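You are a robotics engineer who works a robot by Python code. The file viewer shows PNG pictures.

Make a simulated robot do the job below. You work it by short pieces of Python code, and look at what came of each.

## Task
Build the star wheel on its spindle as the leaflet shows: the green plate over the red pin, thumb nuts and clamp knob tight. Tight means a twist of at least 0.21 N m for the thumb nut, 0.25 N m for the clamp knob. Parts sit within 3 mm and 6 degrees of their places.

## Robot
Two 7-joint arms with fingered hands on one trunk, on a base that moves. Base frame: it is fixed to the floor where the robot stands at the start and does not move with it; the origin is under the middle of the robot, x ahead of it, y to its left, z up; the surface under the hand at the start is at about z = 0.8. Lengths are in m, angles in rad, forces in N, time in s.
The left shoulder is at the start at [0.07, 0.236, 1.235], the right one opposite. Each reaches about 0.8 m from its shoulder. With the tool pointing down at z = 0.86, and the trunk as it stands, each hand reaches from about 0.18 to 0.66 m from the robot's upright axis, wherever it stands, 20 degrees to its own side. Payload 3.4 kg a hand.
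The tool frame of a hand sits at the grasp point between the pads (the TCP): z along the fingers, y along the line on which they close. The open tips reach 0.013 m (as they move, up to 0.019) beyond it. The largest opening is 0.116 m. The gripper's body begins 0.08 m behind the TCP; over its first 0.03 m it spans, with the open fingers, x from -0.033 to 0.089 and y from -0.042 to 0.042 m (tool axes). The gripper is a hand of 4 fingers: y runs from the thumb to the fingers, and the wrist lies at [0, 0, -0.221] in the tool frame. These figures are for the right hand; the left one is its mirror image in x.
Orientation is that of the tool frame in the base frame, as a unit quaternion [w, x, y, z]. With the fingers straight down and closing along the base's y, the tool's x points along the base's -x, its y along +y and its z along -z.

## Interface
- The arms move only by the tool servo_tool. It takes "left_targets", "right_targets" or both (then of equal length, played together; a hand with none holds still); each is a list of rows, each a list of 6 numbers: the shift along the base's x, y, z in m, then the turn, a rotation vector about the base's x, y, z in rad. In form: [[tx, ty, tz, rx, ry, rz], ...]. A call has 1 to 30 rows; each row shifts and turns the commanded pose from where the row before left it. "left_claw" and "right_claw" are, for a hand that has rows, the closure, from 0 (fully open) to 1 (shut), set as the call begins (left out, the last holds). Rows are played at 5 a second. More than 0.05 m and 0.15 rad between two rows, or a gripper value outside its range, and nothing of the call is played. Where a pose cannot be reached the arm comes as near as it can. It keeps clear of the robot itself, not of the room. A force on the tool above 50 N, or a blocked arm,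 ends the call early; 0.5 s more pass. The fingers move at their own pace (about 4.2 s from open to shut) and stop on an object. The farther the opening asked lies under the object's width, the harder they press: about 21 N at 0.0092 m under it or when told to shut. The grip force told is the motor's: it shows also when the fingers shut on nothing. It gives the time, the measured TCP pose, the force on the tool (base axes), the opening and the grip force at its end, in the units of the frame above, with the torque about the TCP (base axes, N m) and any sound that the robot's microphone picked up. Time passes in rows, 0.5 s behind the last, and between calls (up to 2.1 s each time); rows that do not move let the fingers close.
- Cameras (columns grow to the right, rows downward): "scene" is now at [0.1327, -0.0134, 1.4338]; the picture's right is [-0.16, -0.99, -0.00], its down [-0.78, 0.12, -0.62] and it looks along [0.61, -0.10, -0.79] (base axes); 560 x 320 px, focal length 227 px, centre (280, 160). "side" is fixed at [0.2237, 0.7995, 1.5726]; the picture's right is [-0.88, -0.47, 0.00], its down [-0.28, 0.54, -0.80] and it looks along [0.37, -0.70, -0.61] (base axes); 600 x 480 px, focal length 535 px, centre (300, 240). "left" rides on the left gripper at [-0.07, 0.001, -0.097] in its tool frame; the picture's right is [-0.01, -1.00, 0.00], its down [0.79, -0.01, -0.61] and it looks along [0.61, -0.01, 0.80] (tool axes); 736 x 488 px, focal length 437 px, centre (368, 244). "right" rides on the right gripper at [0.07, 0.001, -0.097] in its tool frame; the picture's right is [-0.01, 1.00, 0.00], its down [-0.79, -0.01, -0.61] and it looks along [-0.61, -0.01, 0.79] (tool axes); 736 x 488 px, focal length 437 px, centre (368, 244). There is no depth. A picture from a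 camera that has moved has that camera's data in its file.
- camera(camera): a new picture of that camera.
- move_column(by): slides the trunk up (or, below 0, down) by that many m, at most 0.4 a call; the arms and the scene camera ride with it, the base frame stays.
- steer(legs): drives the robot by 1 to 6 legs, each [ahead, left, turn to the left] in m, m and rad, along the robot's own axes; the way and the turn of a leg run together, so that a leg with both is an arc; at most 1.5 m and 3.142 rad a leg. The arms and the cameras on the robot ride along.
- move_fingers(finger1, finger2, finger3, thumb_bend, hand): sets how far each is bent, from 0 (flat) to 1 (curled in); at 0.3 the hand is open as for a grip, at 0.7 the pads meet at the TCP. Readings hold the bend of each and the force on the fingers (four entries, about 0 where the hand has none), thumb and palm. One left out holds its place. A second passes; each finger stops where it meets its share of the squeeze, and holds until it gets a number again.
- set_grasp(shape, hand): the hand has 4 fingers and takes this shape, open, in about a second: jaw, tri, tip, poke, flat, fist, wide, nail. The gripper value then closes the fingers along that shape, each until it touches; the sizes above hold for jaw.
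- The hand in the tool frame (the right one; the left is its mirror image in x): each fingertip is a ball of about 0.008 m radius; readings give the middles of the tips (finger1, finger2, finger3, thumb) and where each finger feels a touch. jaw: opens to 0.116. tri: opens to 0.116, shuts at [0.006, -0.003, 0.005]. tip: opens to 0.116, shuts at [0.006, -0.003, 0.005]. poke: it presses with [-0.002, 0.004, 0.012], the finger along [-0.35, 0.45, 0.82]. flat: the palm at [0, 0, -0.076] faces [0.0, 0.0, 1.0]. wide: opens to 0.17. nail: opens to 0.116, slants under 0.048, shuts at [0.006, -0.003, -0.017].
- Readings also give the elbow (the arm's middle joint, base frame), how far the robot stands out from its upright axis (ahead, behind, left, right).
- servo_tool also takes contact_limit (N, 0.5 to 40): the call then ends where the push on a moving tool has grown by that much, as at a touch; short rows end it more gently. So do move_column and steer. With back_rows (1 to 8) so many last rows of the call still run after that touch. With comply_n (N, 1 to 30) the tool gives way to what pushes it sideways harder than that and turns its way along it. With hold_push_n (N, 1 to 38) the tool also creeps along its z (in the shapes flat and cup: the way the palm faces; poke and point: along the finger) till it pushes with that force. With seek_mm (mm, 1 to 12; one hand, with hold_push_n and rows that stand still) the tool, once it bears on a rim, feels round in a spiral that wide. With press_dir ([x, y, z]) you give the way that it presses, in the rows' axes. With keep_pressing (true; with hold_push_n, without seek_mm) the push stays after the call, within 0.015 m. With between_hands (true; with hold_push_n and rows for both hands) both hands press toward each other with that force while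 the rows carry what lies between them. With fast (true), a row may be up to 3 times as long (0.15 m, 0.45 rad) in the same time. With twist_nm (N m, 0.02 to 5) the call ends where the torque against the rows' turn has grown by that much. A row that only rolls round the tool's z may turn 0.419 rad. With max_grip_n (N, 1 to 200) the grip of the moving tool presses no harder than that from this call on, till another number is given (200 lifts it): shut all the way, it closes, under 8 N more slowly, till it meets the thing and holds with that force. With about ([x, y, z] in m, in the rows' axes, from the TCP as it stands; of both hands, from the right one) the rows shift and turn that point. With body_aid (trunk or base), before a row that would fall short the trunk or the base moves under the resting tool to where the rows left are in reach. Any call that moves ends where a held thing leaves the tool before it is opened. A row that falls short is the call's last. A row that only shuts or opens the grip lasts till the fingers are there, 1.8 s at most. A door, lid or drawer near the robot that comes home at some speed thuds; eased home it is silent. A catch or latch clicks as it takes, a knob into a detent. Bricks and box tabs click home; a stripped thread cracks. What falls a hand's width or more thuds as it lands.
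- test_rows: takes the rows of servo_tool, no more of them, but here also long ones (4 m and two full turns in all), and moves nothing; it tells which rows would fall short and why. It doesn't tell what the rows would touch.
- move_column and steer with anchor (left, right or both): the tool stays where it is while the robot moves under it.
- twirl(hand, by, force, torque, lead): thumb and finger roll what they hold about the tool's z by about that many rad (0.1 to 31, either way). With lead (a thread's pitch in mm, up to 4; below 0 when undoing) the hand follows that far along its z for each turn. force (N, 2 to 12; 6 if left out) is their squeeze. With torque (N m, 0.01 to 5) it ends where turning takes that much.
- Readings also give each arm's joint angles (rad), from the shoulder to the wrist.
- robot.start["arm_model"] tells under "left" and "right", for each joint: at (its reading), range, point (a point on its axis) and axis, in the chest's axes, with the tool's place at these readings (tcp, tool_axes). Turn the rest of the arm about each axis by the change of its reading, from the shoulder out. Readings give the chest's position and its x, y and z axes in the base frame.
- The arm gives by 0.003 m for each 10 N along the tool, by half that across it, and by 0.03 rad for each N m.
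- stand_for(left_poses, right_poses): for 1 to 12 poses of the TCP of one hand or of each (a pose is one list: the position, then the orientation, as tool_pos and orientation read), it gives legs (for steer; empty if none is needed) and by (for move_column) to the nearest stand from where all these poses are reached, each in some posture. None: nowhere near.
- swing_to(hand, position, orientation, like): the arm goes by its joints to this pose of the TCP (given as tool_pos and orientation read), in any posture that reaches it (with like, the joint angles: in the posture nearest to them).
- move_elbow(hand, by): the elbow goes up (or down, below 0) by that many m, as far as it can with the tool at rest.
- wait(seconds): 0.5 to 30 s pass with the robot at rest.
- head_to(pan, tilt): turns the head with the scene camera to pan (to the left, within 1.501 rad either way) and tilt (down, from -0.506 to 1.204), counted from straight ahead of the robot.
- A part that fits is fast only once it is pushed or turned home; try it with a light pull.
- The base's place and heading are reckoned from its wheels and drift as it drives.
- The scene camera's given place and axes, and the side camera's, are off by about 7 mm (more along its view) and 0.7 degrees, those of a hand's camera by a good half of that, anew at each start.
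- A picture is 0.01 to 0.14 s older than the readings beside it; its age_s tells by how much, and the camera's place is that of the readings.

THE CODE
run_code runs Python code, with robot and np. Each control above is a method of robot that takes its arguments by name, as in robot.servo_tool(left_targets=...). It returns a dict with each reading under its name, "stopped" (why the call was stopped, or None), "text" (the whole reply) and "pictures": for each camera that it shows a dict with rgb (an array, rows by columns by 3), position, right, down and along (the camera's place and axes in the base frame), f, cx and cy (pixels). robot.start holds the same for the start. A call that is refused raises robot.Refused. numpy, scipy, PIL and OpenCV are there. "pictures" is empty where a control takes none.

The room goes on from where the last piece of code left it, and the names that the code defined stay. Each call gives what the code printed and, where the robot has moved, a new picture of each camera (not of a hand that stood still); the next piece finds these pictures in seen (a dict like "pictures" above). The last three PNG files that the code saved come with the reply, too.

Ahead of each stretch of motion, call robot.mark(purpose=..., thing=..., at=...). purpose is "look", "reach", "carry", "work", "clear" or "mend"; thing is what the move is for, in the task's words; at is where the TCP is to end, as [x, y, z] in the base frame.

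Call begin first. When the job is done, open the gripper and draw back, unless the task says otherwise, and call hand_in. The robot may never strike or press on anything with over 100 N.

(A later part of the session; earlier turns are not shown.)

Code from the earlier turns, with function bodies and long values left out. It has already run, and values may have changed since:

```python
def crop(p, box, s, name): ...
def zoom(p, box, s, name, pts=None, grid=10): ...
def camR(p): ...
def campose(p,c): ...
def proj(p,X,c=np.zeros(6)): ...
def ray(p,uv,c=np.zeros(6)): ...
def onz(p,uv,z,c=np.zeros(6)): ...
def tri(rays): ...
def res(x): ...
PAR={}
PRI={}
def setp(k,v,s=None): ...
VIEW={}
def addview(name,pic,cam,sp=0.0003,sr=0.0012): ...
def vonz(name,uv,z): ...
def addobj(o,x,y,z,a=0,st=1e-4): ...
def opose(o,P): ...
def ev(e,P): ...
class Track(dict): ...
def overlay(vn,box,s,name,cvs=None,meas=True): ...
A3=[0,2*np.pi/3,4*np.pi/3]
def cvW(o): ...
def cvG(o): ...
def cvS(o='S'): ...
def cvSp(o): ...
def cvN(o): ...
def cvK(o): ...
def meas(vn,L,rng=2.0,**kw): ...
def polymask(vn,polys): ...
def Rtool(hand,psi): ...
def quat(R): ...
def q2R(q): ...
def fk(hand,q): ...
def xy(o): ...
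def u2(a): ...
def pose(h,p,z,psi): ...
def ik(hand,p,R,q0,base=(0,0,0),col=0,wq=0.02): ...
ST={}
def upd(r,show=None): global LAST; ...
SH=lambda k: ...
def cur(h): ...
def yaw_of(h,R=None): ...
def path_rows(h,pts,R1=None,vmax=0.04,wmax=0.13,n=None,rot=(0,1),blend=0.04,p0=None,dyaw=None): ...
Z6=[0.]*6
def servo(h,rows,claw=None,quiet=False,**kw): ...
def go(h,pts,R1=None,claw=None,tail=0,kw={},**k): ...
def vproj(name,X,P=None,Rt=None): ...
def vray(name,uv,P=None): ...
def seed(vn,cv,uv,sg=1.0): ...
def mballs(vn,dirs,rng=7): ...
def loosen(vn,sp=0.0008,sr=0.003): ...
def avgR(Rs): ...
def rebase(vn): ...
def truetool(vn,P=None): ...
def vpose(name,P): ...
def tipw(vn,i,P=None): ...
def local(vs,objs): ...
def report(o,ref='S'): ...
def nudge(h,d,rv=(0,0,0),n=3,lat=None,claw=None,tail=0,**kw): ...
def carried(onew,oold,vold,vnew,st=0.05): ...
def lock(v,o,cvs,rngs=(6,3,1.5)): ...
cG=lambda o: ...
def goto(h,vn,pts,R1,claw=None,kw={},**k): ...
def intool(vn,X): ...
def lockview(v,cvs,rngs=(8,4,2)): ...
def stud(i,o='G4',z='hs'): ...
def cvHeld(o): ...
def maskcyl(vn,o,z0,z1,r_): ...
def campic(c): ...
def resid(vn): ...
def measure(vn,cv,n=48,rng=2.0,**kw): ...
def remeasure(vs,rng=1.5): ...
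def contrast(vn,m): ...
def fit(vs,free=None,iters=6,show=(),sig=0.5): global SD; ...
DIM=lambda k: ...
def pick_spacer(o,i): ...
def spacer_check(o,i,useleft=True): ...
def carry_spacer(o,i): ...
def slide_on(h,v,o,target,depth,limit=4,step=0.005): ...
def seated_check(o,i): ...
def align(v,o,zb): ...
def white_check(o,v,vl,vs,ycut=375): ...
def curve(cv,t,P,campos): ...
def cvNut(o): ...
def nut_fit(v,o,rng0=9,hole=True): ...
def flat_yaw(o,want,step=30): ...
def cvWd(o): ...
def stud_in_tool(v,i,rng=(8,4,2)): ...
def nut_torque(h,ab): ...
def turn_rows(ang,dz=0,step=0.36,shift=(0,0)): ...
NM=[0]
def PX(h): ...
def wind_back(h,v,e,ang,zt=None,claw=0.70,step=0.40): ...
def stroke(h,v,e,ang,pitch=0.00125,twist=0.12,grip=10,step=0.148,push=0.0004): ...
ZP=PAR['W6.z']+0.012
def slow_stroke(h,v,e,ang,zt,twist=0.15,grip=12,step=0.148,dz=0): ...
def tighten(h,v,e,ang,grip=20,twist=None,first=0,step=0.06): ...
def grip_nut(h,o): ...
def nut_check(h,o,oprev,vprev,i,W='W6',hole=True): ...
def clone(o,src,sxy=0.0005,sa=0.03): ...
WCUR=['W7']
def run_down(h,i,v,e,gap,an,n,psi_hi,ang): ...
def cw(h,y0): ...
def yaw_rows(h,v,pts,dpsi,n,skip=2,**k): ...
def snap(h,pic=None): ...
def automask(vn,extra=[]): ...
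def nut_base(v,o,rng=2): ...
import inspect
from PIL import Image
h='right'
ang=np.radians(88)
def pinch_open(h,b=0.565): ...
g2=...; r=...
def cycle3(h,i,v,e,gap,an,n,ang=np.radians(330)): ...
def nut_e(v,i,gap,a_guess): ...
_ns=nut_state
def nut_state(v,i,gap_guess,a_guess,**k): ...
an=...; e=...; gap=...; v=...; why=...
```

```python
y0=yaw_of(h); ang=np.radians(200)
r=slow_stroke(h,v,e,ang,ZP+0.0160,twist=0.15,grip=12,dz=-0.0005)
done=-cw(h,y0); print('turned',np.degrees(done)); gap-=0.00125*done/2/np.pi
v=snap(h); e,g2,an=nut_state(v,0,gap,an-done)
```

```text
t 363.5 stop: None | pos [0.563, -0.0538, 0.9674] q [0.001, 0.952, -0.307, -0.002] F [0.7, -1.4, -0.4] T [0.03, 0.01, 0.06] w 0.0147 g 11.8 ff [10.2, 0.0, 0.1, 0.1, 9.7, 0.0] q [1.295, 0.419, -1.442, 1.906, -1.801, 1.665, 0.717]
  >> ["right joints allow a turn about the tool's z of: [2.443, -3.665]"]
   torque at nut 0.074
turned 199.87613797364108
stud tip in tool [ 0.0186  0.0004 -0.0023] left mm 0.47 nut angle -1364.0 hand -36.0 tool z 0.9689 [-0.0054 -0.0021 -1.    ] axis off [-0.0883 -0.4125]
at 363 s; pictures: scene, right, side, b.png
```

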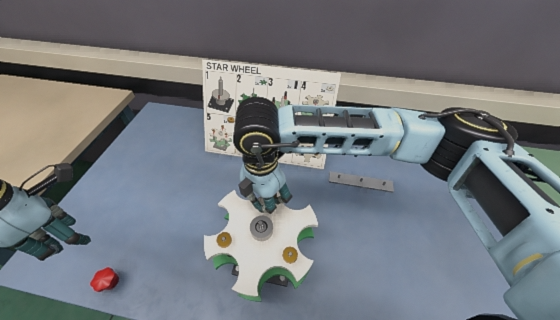

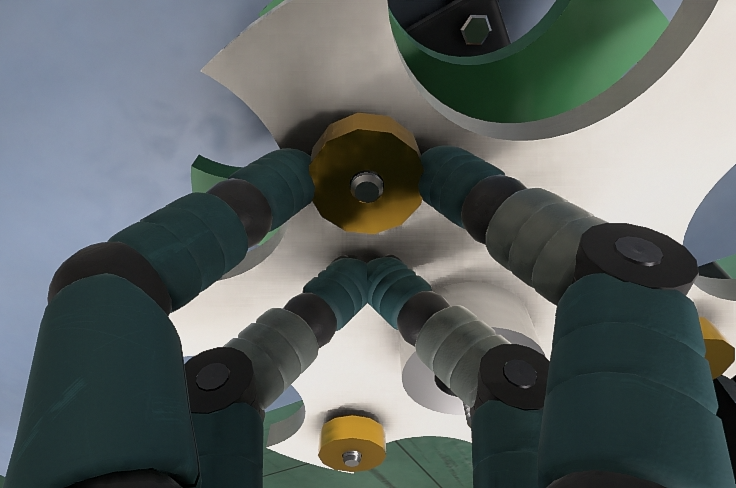

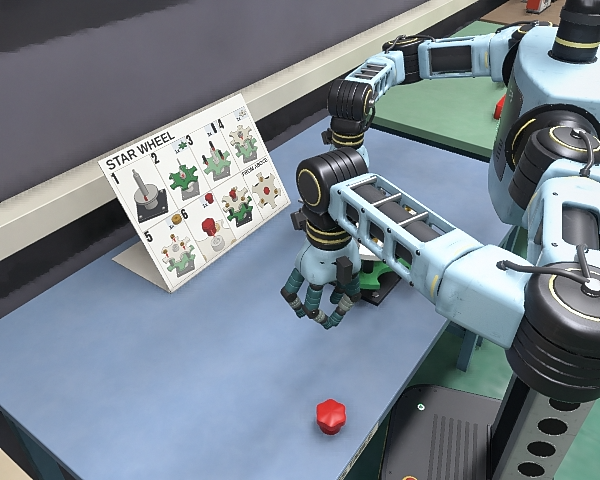

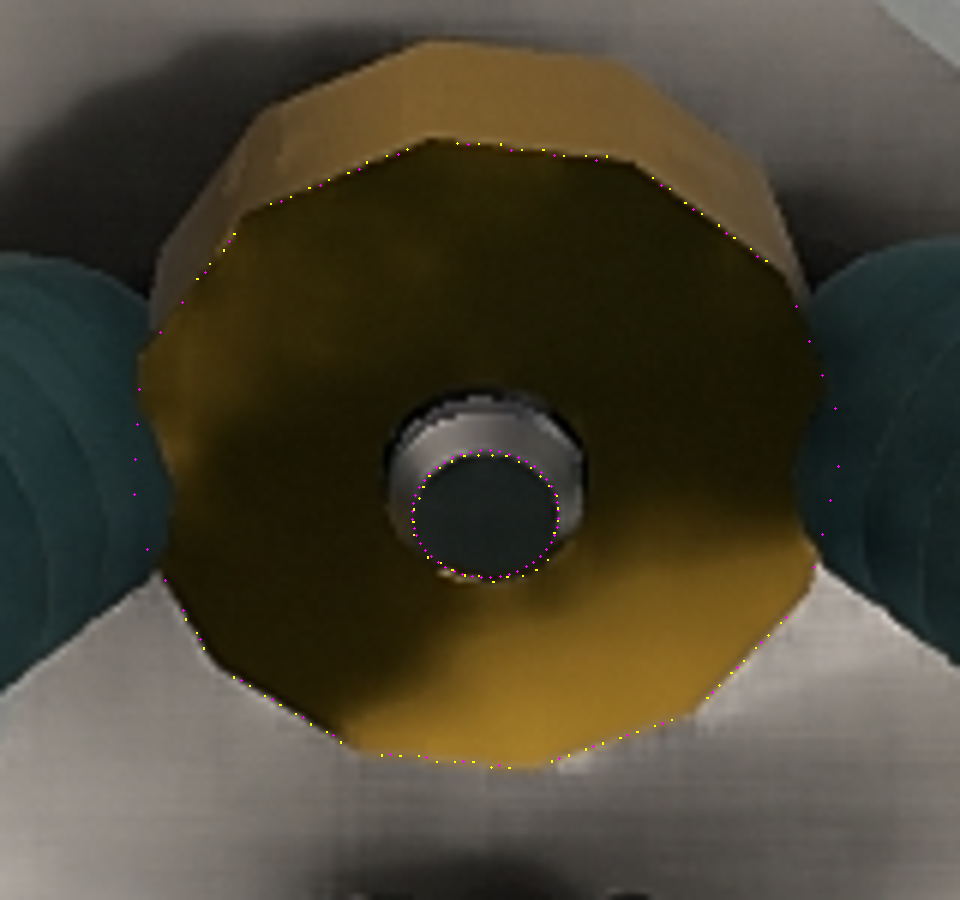

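```python
y0=yaw_of(h)
ab=truetool(v)[1]@np.array([e[0],e[1],0.005]); ang=np.radians(130); n=20
rows=[[0,0,0.0005/n,0,0,-ang/n]]*n
r=servo(h,rows,about=[float(x) for x in ab],max_grip_n=20,twist_nm=0.15); print('torque at nut',nut_torque(h,[e[0],e[1],0.005]))
done=-cw(h,y0); print('turned',np.degrees(done)); gap-=0.00125*done/2/np.pi
v=snap(h); e,g2,an=nut_state(v,0,gap+0.0002,an-done)
```

```text
t 366.4 stop: stopped in row 11 (right hand): the torque grew by the amount asked; the commanded pose is now the measured one | pos [0.5809, -0.047, 0.9694] q [0.0, -0.654, 0.756, 0.005] F [0.0, -0.2, 0.4] T [0.03, -0.01, 0.09] w 0.0148 g 19.6 ff [18.0, 0.1, 0.0, 0.0, 18.1, 0.0] q [1.232, 0.389, -1.365, 1.831, -1.854, 1.707, 1.738]
  >> ["right joints allow a turn about the tool's z of: [1.396, -4.712]", 'stopped in row 11 (right hand): the torque grew by the amount asked; the commanded pose is now the measured one']
torque at nut 0.08938762715035574
turned 62.52947730887935
stud tip in tool [ 0.0182  0.0004 -0.0023] left mm 0.32 nut angle -1425.4 hand -98.5 tool z 0.9689 [-0.0079  0.0072 -0.9999] axis off [ 0.14  -0.237]
at 366 s; pictures: scene, right, side, b.png
```

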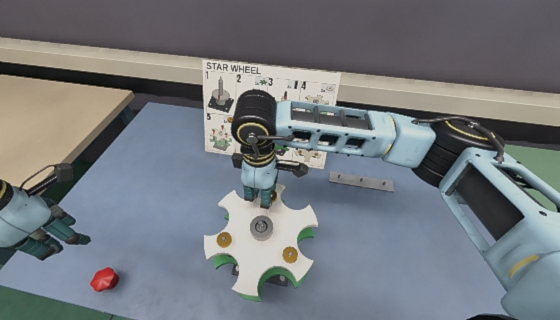

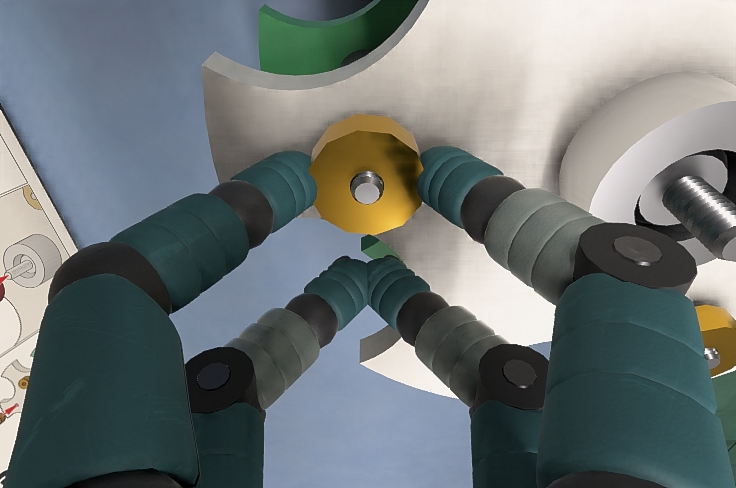

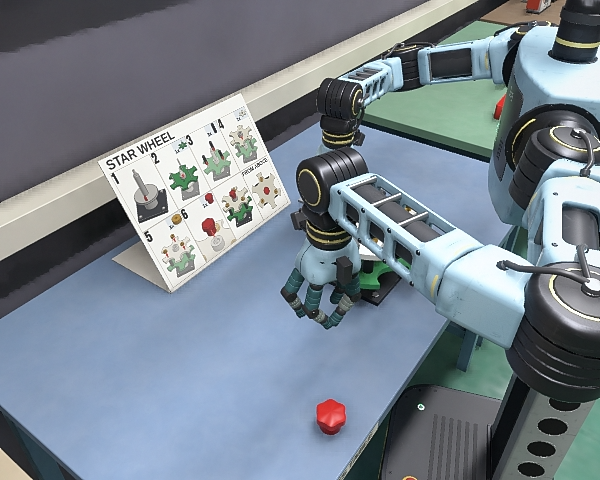

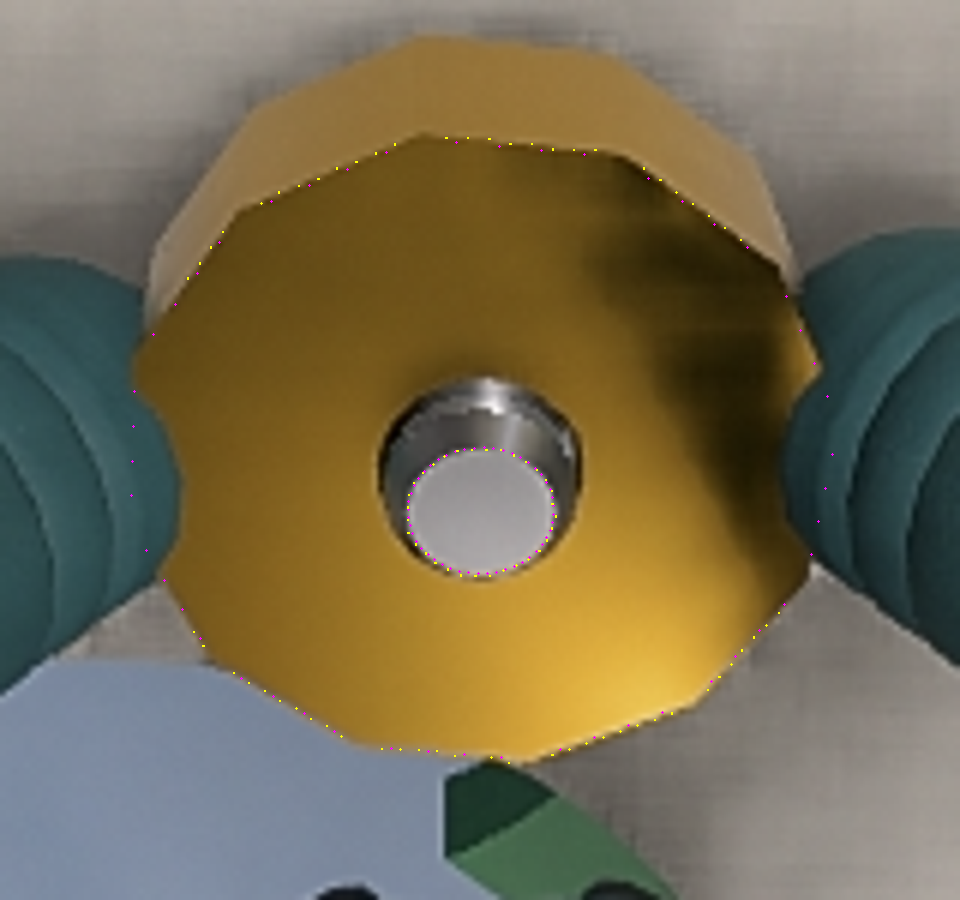

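```python
y0=yaw_of(h); tq=tighten(h,v,e,np.radians(26),grip=20,twist=0.30)
done=-cw(h,y0); print('turned',np.degrees(done))
v=snap(h); e,g2,an=nut_state(v,0,0.0002,an-done)
```

```text
t 369.0 stop: None | pos [0.5863, -0.0516, 0.9669] q [0.0, -0.47, 0.883, 0.004] F [-4.1, -2.3, 0.3] T [0.06, -0.01, 0.13] w 0.0152 g 19.4 ff [20.0, 0.0, 0.1, 0.1, 16.2, 0.0] q [1.203, 0.394, -1.33, 1.82, -1.878, 1.731, 2.155]
  >> ["right joints allow a turn about the tool's z of: [0.873, -5.061]"]
   torque at nut 0.167
turned 25.67352217759132
stud tip in tool [ 0.0153 -0.0001 -0.004 ] left mm 0.04 nut angle -1461.9 hand -124.1 tool z 0.9672 [-0.0042  0.0059 -1.    ] axis off [1.1293 0.98  ]
at 369 s; pictures: scene, right, side, b.png
```

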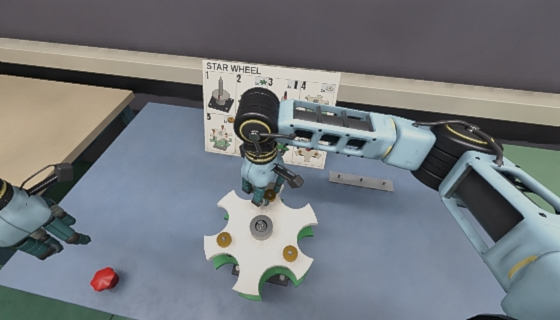

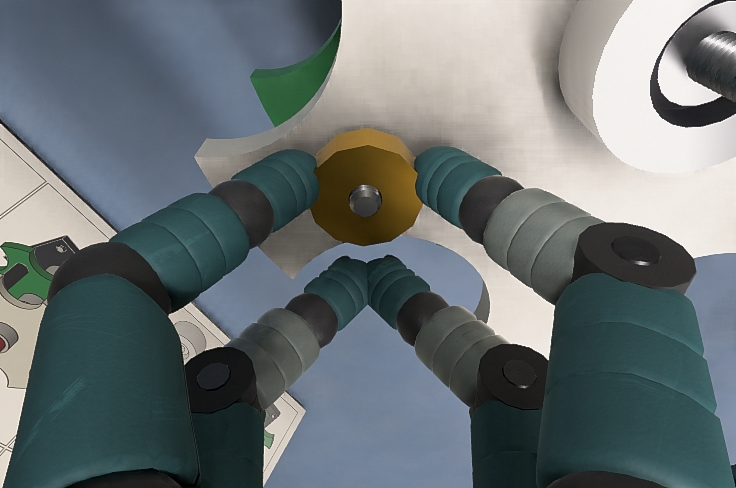

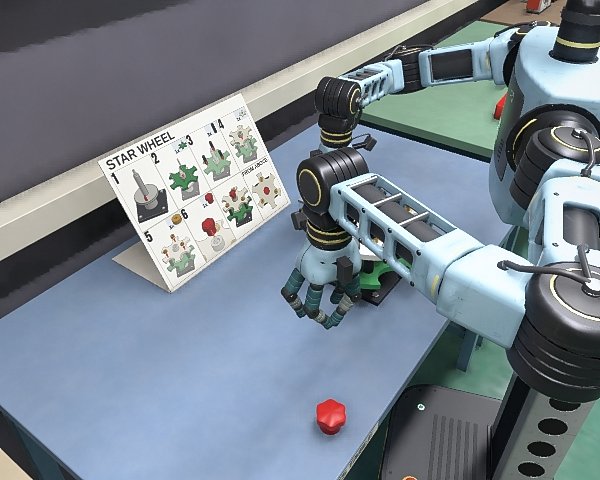

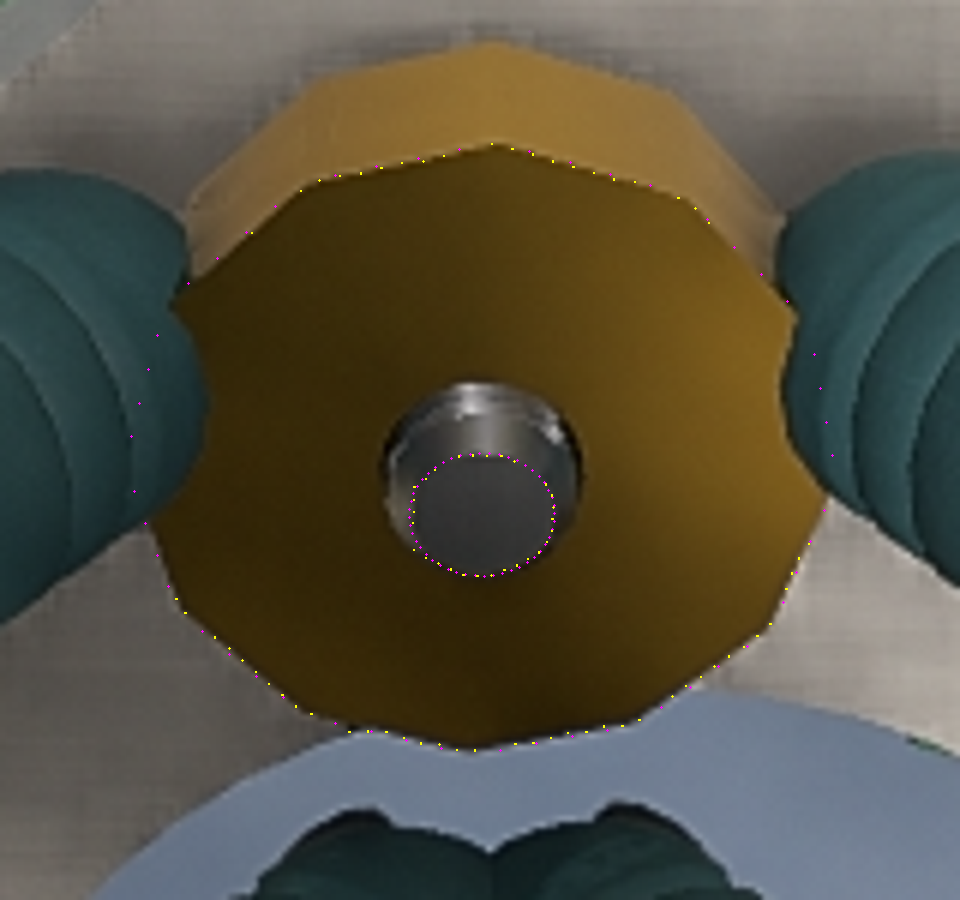

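```python
pinch_open(h)
v=snap(h); e,g2,an=nut_state(v,0,0.0001,an)
p,R=truetool(v); ab=R@PX(h); d=R@np.array([e[0]-PX(h)[0],e[1],0]); dz=ZP+0.0160-p[2]
yy=yaw_of(h,R); want=an+np.round((np.radians(-82)-an)/np.radians(30))*np.radians(30); print(np.degrees(yy),np.degrees(want))
rows=turn_rows(want-yy,0,0.148); 
rows[0][0:3]=[d[0],d[1],dz]; rows[0][3:5]=list(np.cross(R[:,2],[0,0,-1])[:2])
r=servo(h,rows,about=[float(x) for x in ab])
v=snap(h); e,g2,an=nut_state(v,0,0.0001,an)
```

```text
t 370.0 stop: None | pos [0.5865, -0.0505, 0.968] q [0.0, -0.469, 0.883, 0.003] F [-0.7, 0.1, 0.3] T [0.04, -0.02, 0.0] w 0.0418 g 0.1 ff [0.0, 0.1, 0.0, 0.0, 0.0, 0.0] q [1.204, 0.393, -1.328, 1.819, -1.878, 1.733, 2.157]
   tips [[0.0192, 0.0287, 0.0052], [-0.0196, 0.005, 0.0045], [-0.0189, -0.0051, 0.005], [0.0182, -0.0282, 0.0042]]
stud tip in tool [ 0.0161  0.0005 -0.0031] left mm 0.13 nut angle -1462.1 hand -124.1 tool z 0.9681 [-0.0041  0.005  -1.    ] axis off [1.0032 1.1803]
-124.13256413692099 -82.1191375281799
t 371.6 stop: None | pos [0.5765, -0.0426, 0.9719] q [-0.001, 0.752, -0.659, 0.0] F [0.5, -0.6, 0.4] T [0.01, 0.03, -0.03] w 0.0418 g 0.0 ff [0.1, 0.1, 0.1, 0.1, 0.1, 0.0] q [1.258, 0.379, -1.388, 1.838, -1.836, 1.703, 1.489]
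  >> ["right joints allow a turn about the tool's z of: [1.571, -4.363]"]
stud tip in tool [ 0.0198 -0.0002  0.    ] left mm 0.26 nut angle -1461.6 hand -82.5 tool z 0.9712 [ 0.0001 -0.0006 -1.    ] axis off [0.8053 2.0322]
at 372 s; pictures: scene, right, side, b.png
```

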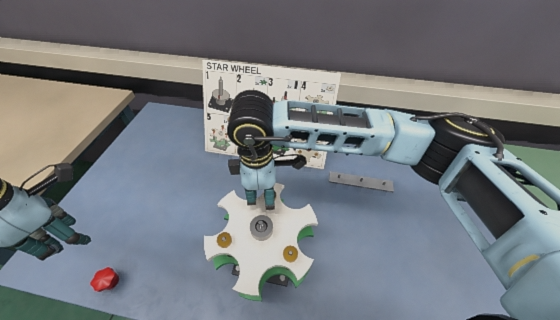

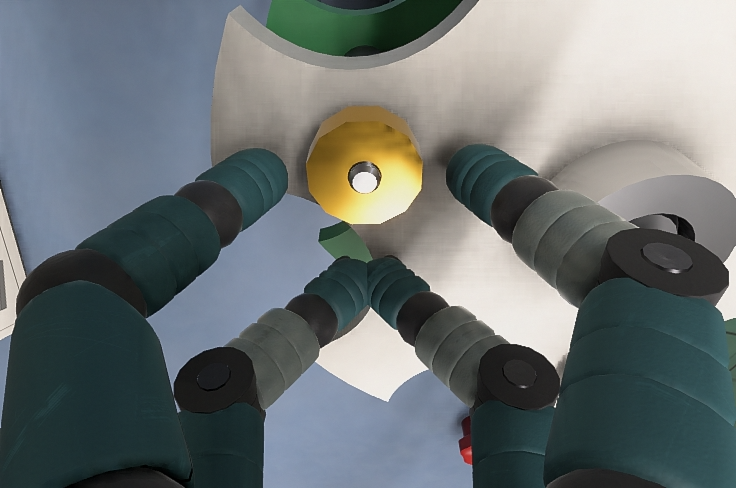

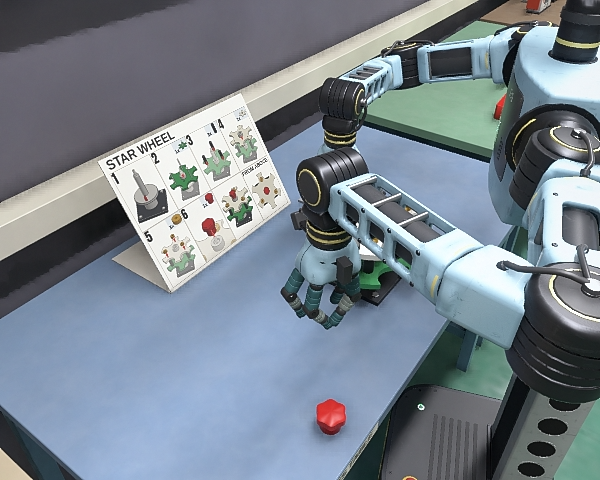

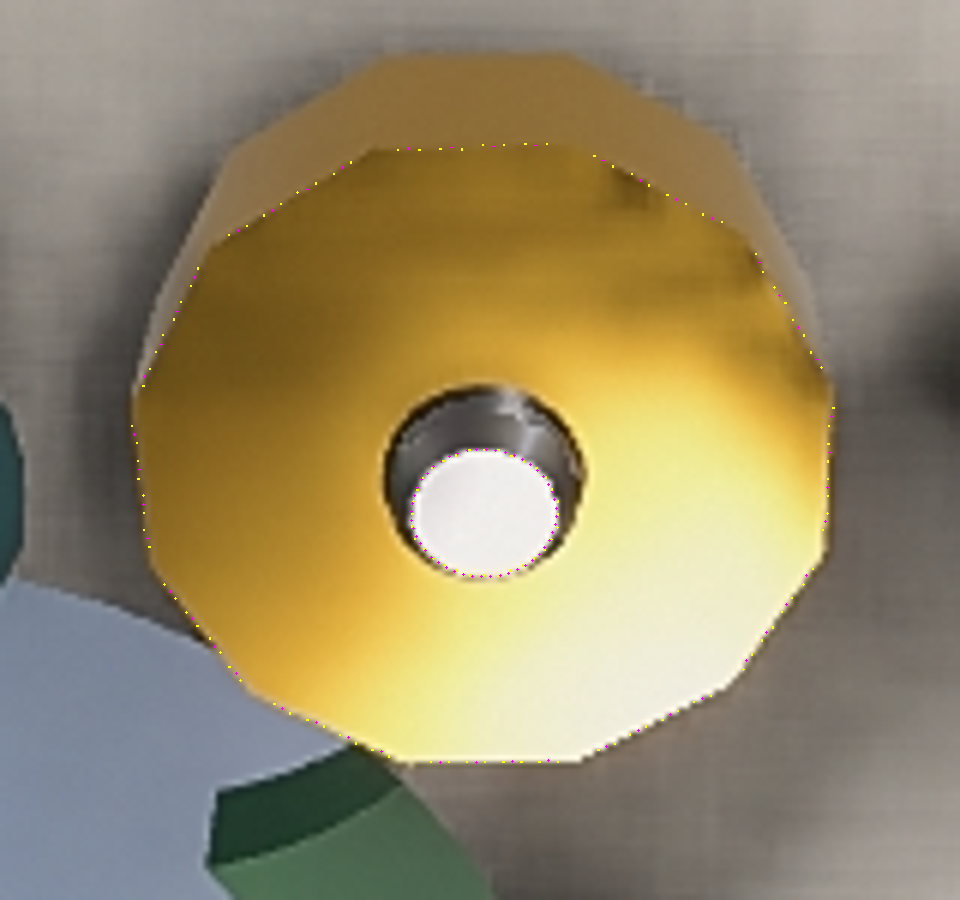

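```python
p,R=truetool(v); ab=R@PX(h); d=R@np.array([e[0]-PX(h)[0],e[1],0]); y0=yaw_of(h)
rows=[[d[0],d[1],ZP+0.0152-p[2],0,0,0]]+[Z6]*5+[[0,0,0,0,0,-np.radians(3.5)]]*4
r=servo(h,rows,1.0,about=[float(x) for x in ab],max_grip_n=20); print('torque at nut',nut_torque(h,PX(h)), ST['right_touch'])
done=-cw(h,y0); print('turned',np.degrees(done))
v=snap(h); e,g2,an=nut_state(v,0,0.0001,an-done/2)
```

```text
t 374.1 stop: None | pos [0.5809, -0.0441, 0.9684] q [0.001, -0.671, 0.741, 0.001] F [-0.5, -0.3, -0.6] T [0.02, 0.06, 0.26] w 0.0163 g 19.9 ff [18.6, 0.0, 0.1, 0.0, 18.6, 0.1] q [1.241, 0.379, -1.374, 1.826, -1.854, 1.71, 1.7]
  >> ["right joints allow a turn about the tool's z of: [1.396, -4.712]"]
torque at nut 0.26888275674355866 [[0.0178, 0.0132, 0.0044], None, None, [0.0178, -0.0145, 0.0028]]
turned 13.21820716381456
stud tip in tool [ 0.0216  0.002  -0.0041] left mm 1.25 nut angle -1464.7 hand -95.8 tool z 0.967 [-0.0011 -0.0024 -1.    ] axis off [0.008 0.952]
   e with counted depth [ 0.02    0.0005 -0.0041]
at 374 s; pictures: scene, right, side, b.png
```

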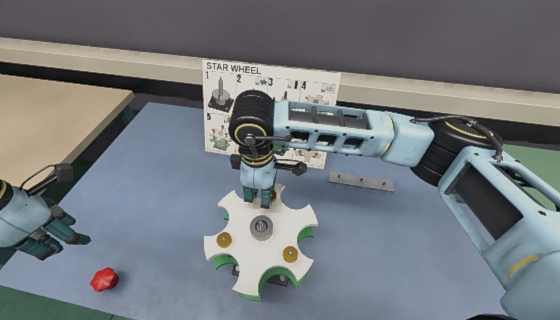

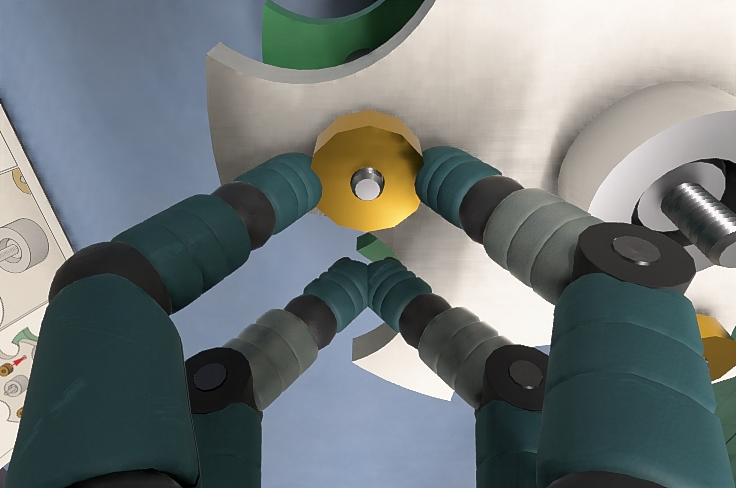

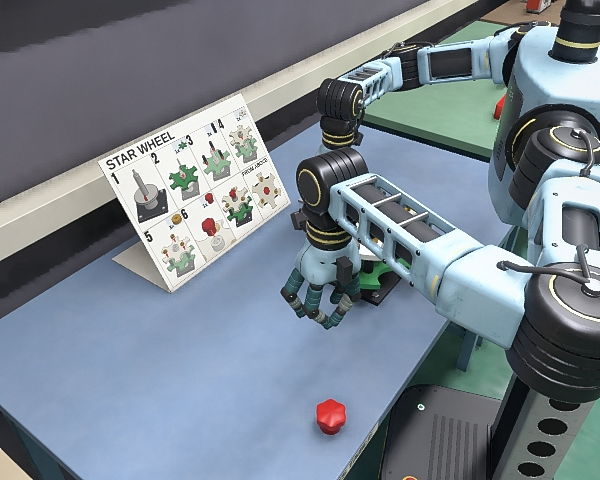

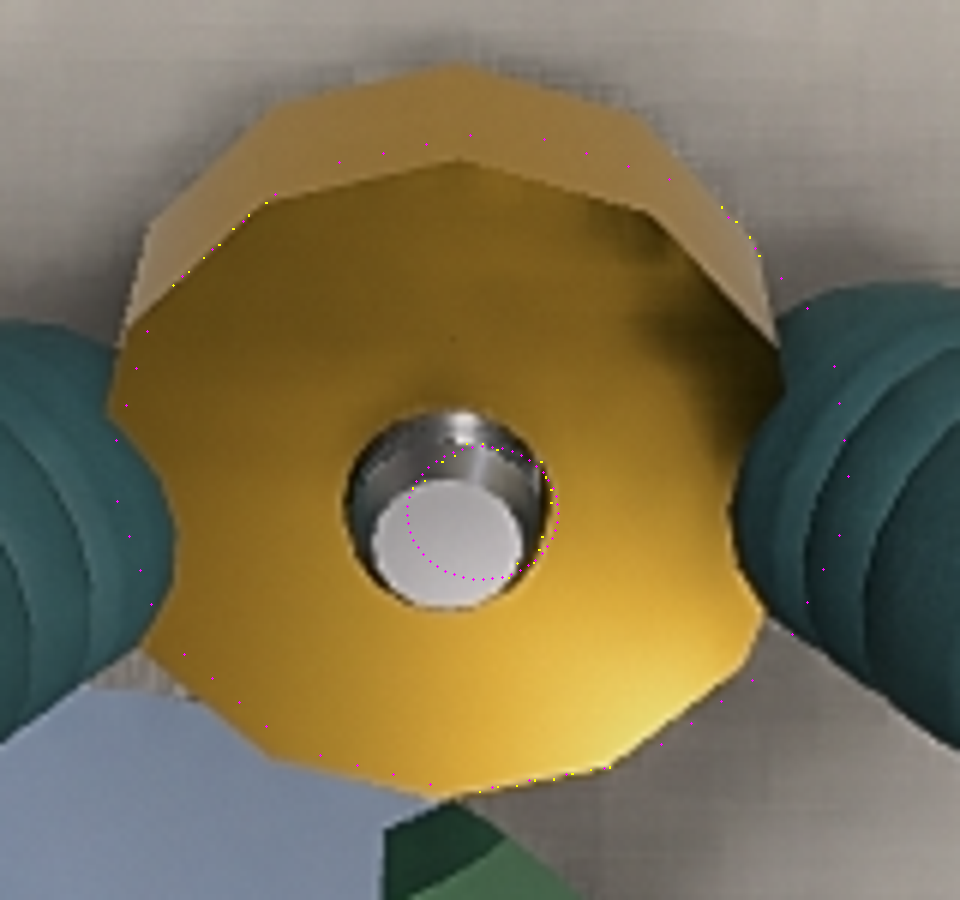

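```python
r=robot.camera(camera='right'); print([k for k in r.keys()]); print(r['text'][:600])
vs=[k for k in VIEW if k.startswith('right_v')][-6:]; print(vs)
```

```text
['stopped', 'text', 'taken', 'pictures']
taken
['right_v118', 'right_v119', 'right_v120', 'right_v121', 'right_v122', 'right_v123']
at 374 s; pictures: none, as the robot has not moved
```

```python
def reset_view(v):
    for i in range(6): PAR[f'{v}_{i}']=0.0
    VIEW[v]['meas']={}
def plate_nut(v,i,gap,a_guess,name=None):
    reset_view(v); o='P'+v.split('_')[1]; W=WCUR[0]
    addobj(o,PAR[W+'.x'],PAR[W+'.y'],PAR[W+'.z'],PAR[W+'.a']); PRI[o+'.z']=(PAR[W+'.z'],0.003)
    automask(v); addobj('tmp',*stud(i)[:2],0.954); maskcyl(v,'tmp',0,0.018,0.020)
    lock(v,o,cvWd(o)[:1],(20,14,10,6,3,1.5)); automask(v)
    st=curve(('pt',o,'rs',A3[i],0),[0],PAR,None)[0]
    hs=[curve(('pt',o,'rs',A3[j],0),[0],PAR,None)[0] for j in range(3)]; st=min(hs,key=lambda q:np.linalg.norm(q[:2]-stud(i)[:2]))
    st=st+[0,0,stud(i)[2]-PAR[W+'.z']]; best=None
    for da in(-10,0,10):
        NM[0]+=1; m=f'M{NM[0]}'; addobj(m,*st,a_guess+np.radians(da)); k=f'dz{NM[0]}'; setp(k,gap-0.0033,0.003)
        for g_ in(8,5,3,1.5): measure(v,('poly',m,k),96,g_); fit([v],lambda q:q in(m+'.x',m+'.y',m+'.a'),iters=4)
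        M=VIEW[v]['meas'][('poly',m,k)]; res=np.abs(((vproj(v,curve(('poly',m,k),M['t'],PAR,vpose(v,PAR)[1]))-M['q'])*M['N']).sum(1)); sc=(1/(1+(res/0.5)**2)).sum()
        if best is None or sc>best[0]: best=(sc,m,k)
    sc,m,k=best
    print(v,'plate d',np.round((np.r_[xy(o),PAR[o+'.z']]-np.r_[xy(W),PAR[W+'.z']])*1000,1),'da',round(np.degrees(PAR[o+'.a']-PAR[W+'.a']),2),'nut rel plate',round(np.degrees(PAR[m+'.a']-PAR[o+'.a']+PAR[W+'.a']),1),'score',round(sc),'e',intool(v,opose(m,PAR)[1]),'hand',round(np.degrees(yaw_of(VIEW[v]['cam'],truetool(v)[1])),1))
    if name: overlay(v,(180,0,560,330),3,name,cvs=[('poly',m,k),cvWd(o)[0][0]])
    return intool(v,opose(m,PAR)[1]),PAR[m+'.a']
for vv,ag in zip(vs,(-1364,-1425.4,-1432,-1432,-1432,-1433)):
    plate_nut(vv,0,0.0002,np.radians(ag),'b.png' if vv==vs[-1] else None)
```

```text
right_v118 plate d [ 0.9 -0.2 -1.5] da 0.18 nut rel plate -1363.4 score 38 e [ 0.0184  0.0005 -0.0021] hand -35.8
right_v119 plate d [-1.7 -2.7  3.3] da -0.47 nut rel plate -1425.4 score 16 e [ 0.0232  0.0002 -0.0054] hand -98.4
right_v120 plate d [ 0.4  0.1 -0.8] da 1.12 nut rel plate -1433.2 score 45 e [ 0.0145 -0.     -0.0026] hand -124.0
right_v121 plate d [ 0.  -0.1 -0.4] da 1.32 nut rel plate -1433.7 score 63 e [ 0.0155  0.0005 -0.0019] hand -124.1
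right_v122 plate d [ 0.3 -1.3  2.4] da 0.4 nut rel plate -1432.3 score 16 e [ 0.0233  0.0005 -0.0012] hand -82.5
right_v123 plate d [-0.6 -1.8  2.3] da 0.07 nut rel plate -1433.0 score 18 e [ 0.0238  0.001  -0.0047] hand -95.8
at 374 s; pictures: b.png
```

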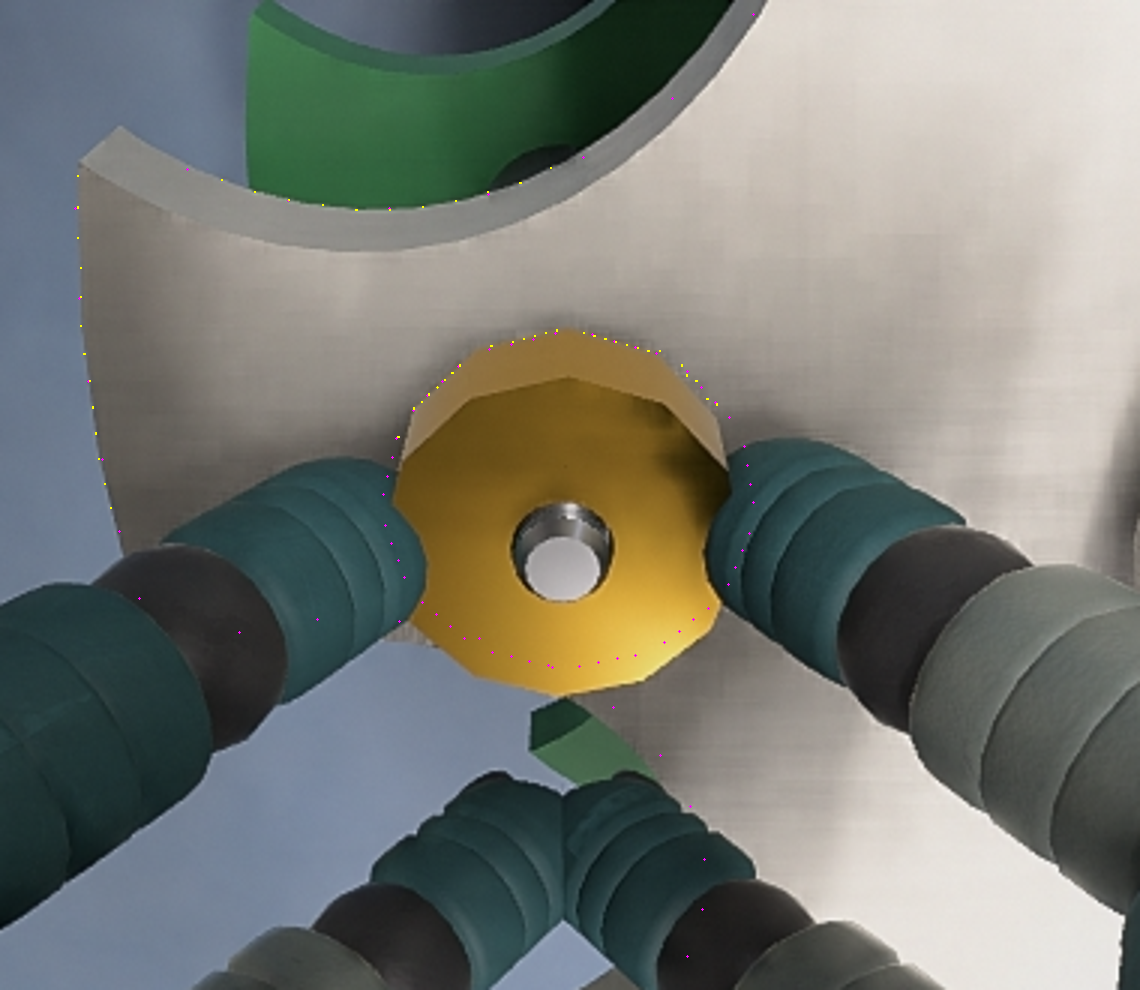

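```python
e=np.array([0.0190,0.0003,0.0])
tq=tighten(h,v,e,np.radians(4),grip=21,step=0.04); print(ST['right_touch'],ST['right_fingertips'])
```

```text
t 375.0 stop: None | pos [0.5825, -0.0453, 0.969] q [0.0, -0.644, 0.765, 0.003] F [-1.9, 0.0, 0.2] T [0.04, 0.02, 0.23] w 0.0158 g 21.5 ff [20.9, 0.0, 0.1, 0.0, 19.2, 0.0] q [1.236, 0.38, -1.367, 1.819, -1.854, 1.712, 1.761]
  >> ["right joints allow a turn about the tool's z of: [1.396, -4.712]"]
   torque at nut 0.265
[[0.018, 0.0148, 0.0041], None, None, [0.0181, -0.0137, 0.0035]] [[0.0188, 0.019, 0.0043], [-0.0188, 0.0042, 0.0041], [-0.0187, -0.0053, 0.004], [0.0182, -0.0176, 0.0042]]
at 375 s; pictures: scene, right, side
```

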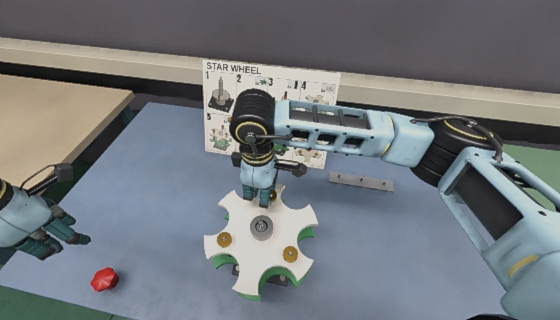

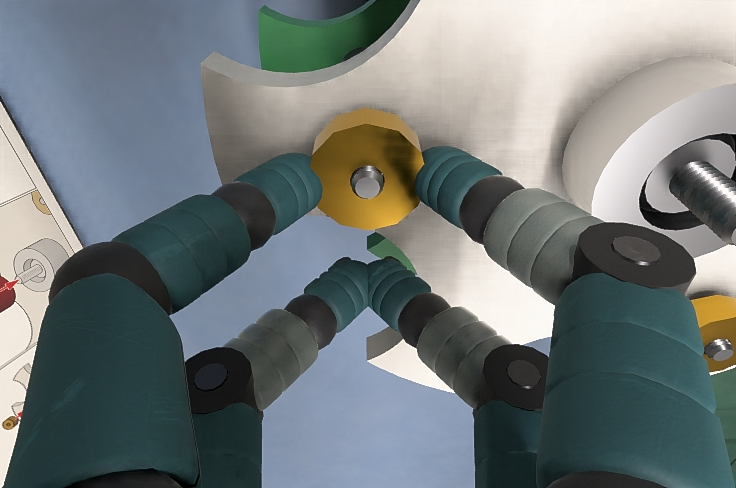

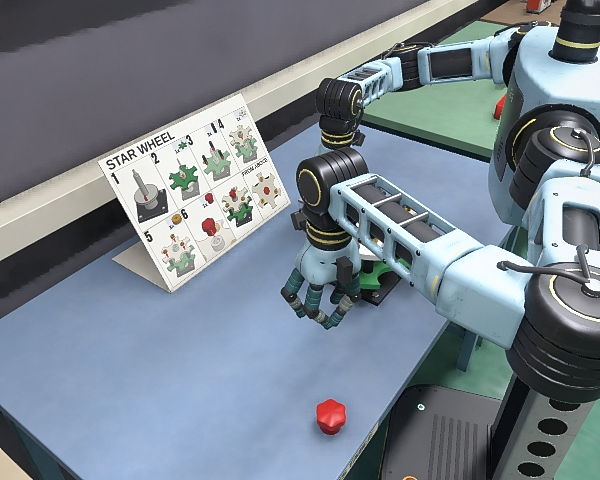

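```python
robot.mark(purpose='clear',thing='thumb nut',at=[0.68,-0.28,1.06])
pinch_open(h)
v=snap(h); p,R=truetool(v); print(p,np.degrees(yaw_of(h)))
rows=yaw_rows(h,v,[p+[0,0,0.06],[0.68,-0.28,1.06]],np.radians(-53)-yaw_of(h),12,skip=3,blend=0.025)
print(np.round(np.cumsum(rows,0)[:,[0,1,2,5]],3)); print(robot.test_rows(right_targets=rows.tolist())['text'][:300])
```

```text
t 376.0 stop: None | pos [0.582, -0.0448, 0.9693] q [0.0, -0.642, 0.767, 0.002] F [-0.3, -0.6, -0.4] T [0.04, 0.02, 0.0] w 0.0422 g 0.0 ff [0.0, 0.0, 0.1, 0.0, 0.1, 0.0] q [1.237, 0.38, -1.365, 1.819, -1.854, 1.714, 1.768]
   tips [[0.0194, 0.029, 0.0034], [-0.0188, 0.0042, 0.0041], [-0.0187, -0.0053, 0.004], [0.0183, -0.0292, 0.0041]]
[ 0.5823 -0.0457  0.9694] -100.13971651860255
[[ 0.     0.     0.014  0.   ]
 [ 0.     0.     0.034  0.   ]
 [ 0.003 -0.008  0.057  0.   ]
 [ 0.014 -0.034  0.064  0.052]
 [ 0.026 -0.063  0.068  0.156]
 [ 0.039 -0.093  0.072  0.26 ]
 [ 0.052 -0.124  0.076  0.365]
 [ 0.064 -0.153  0.08   0.469]
 [ 0.075 -0.18   0.083  0.573]
 [ 0.085 -0.203  0.087  0.677]
 [ 0.092 -0.222  0.089  0.781]
 [ 0.098 -0.234  0.091  0.823]]
every row is in reach
right fingertips at the last pose, as now bent (base frame): [[0.668, -0.312, 1.055], [0.665, -0.267, 1.056], [0.673, -0.261, 1.056], [0.714, -0.276, 1.056]]
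at 376 s; pictures: scene, right, side
```

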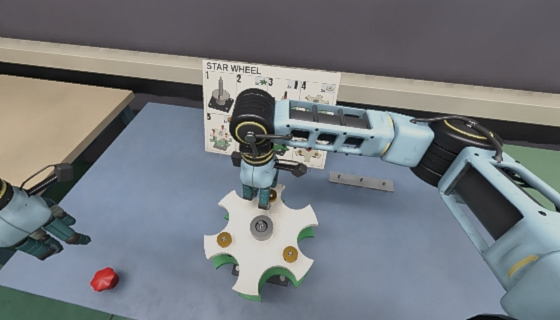

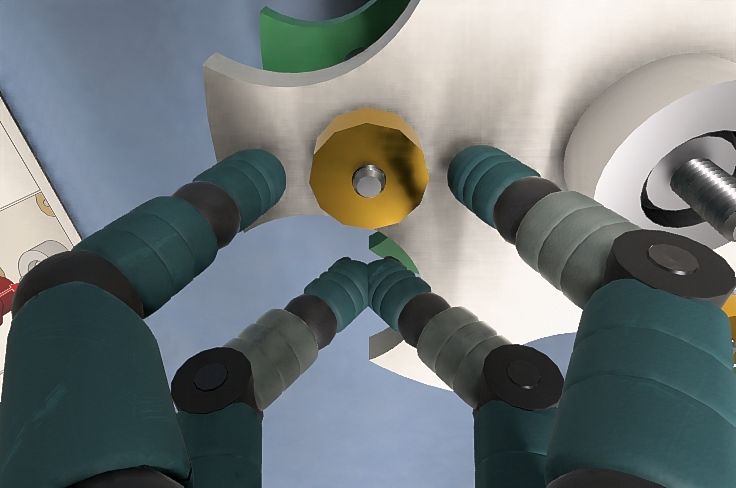

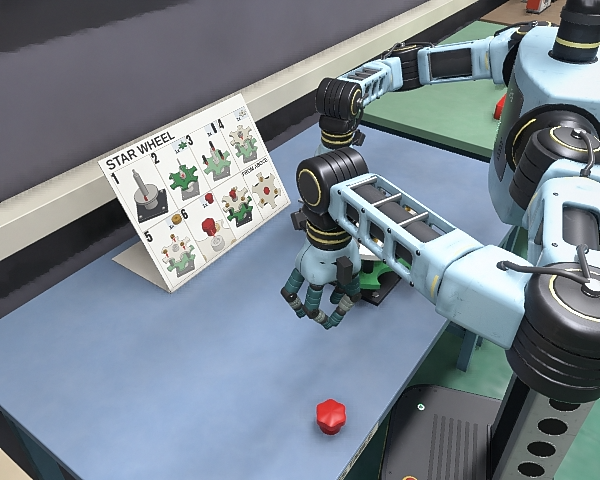

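```python
r=servo('right',rows)
vr=snap('right'); vl=snap('left'); vsn=snap('scene'); vsd=snap('side')
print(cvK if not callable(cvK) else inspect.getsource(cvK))
print({k:PAR[k] for k in PAR if k.startswith('K.')})
Image.fromarray(VIEW[vl]['raw'] if isinstance(VIEW[vl]['raw'],np.ndarray) else VIEW[vl]['raw']['rgb']).save('a.png')
```

```text
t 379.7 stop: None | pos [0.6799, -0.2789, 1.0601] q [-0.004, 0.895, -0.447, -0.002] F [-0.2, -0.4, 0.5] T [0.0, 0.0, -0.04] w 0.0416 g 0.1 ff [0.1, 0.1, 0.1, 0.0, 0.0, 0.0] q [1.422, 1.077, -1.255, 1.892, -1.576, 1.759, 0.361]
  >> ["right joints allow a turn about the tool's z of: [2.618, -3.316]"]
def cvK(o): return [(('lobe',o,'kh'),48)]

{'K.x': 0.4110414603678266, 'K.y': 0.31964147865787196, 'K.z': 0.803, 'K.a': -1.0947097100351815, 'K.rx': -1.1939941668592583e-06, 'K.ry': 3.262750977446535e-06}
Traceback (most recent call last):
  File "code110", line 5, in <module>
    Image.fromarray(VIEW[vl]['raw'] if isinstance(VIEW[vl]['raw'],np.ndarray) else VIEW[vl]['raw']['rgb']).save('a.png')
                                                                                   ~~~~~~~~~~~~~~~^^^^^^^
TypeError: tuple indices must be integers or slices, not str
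at 380 s; pictures: scene, right, side
```

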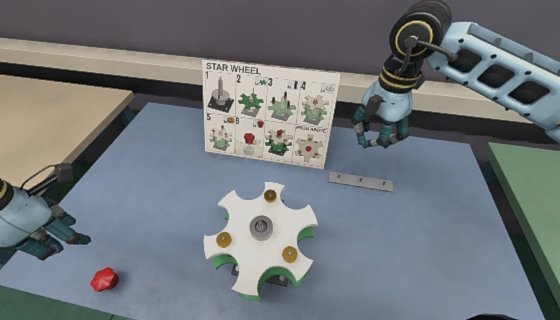

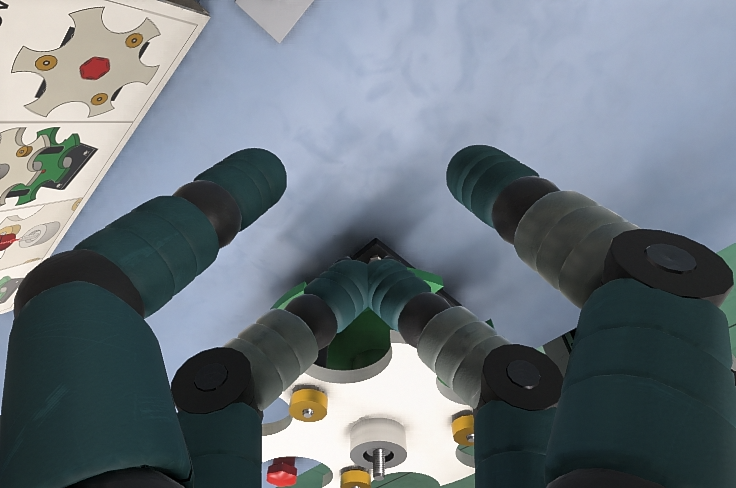

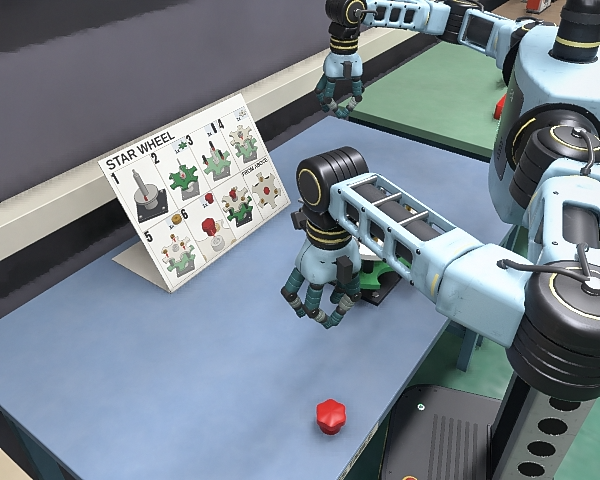

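```python
ims=[]
for vv,hw,sc in((vl,60,4),(vsn,30,8),(vsd,30,8)):
    c=vproj(vv,np.array([*xy('K'),0.825]))[0].astype(int); print(vv,c)
    overlay(vv,(c[0]-hw,max(c[1]-hw,0),c[0]+hw,max(c[1]-hw,0)+2*hw),sc,'t.png',cvs=[('lobe','K','kh'),('circ','K',0,0,0,'kb')]); ims.append(np.array(Image.open('t.png'))[...,:3])
import os; os.remove('t.png')
Image.fromarray(np.hstack(ims)).save('a.png')
```

```text
left_v126 [357 117]
scene_v127 [105 279]
side_v128 [330 416]
at 380 s; pictures: a.png
```

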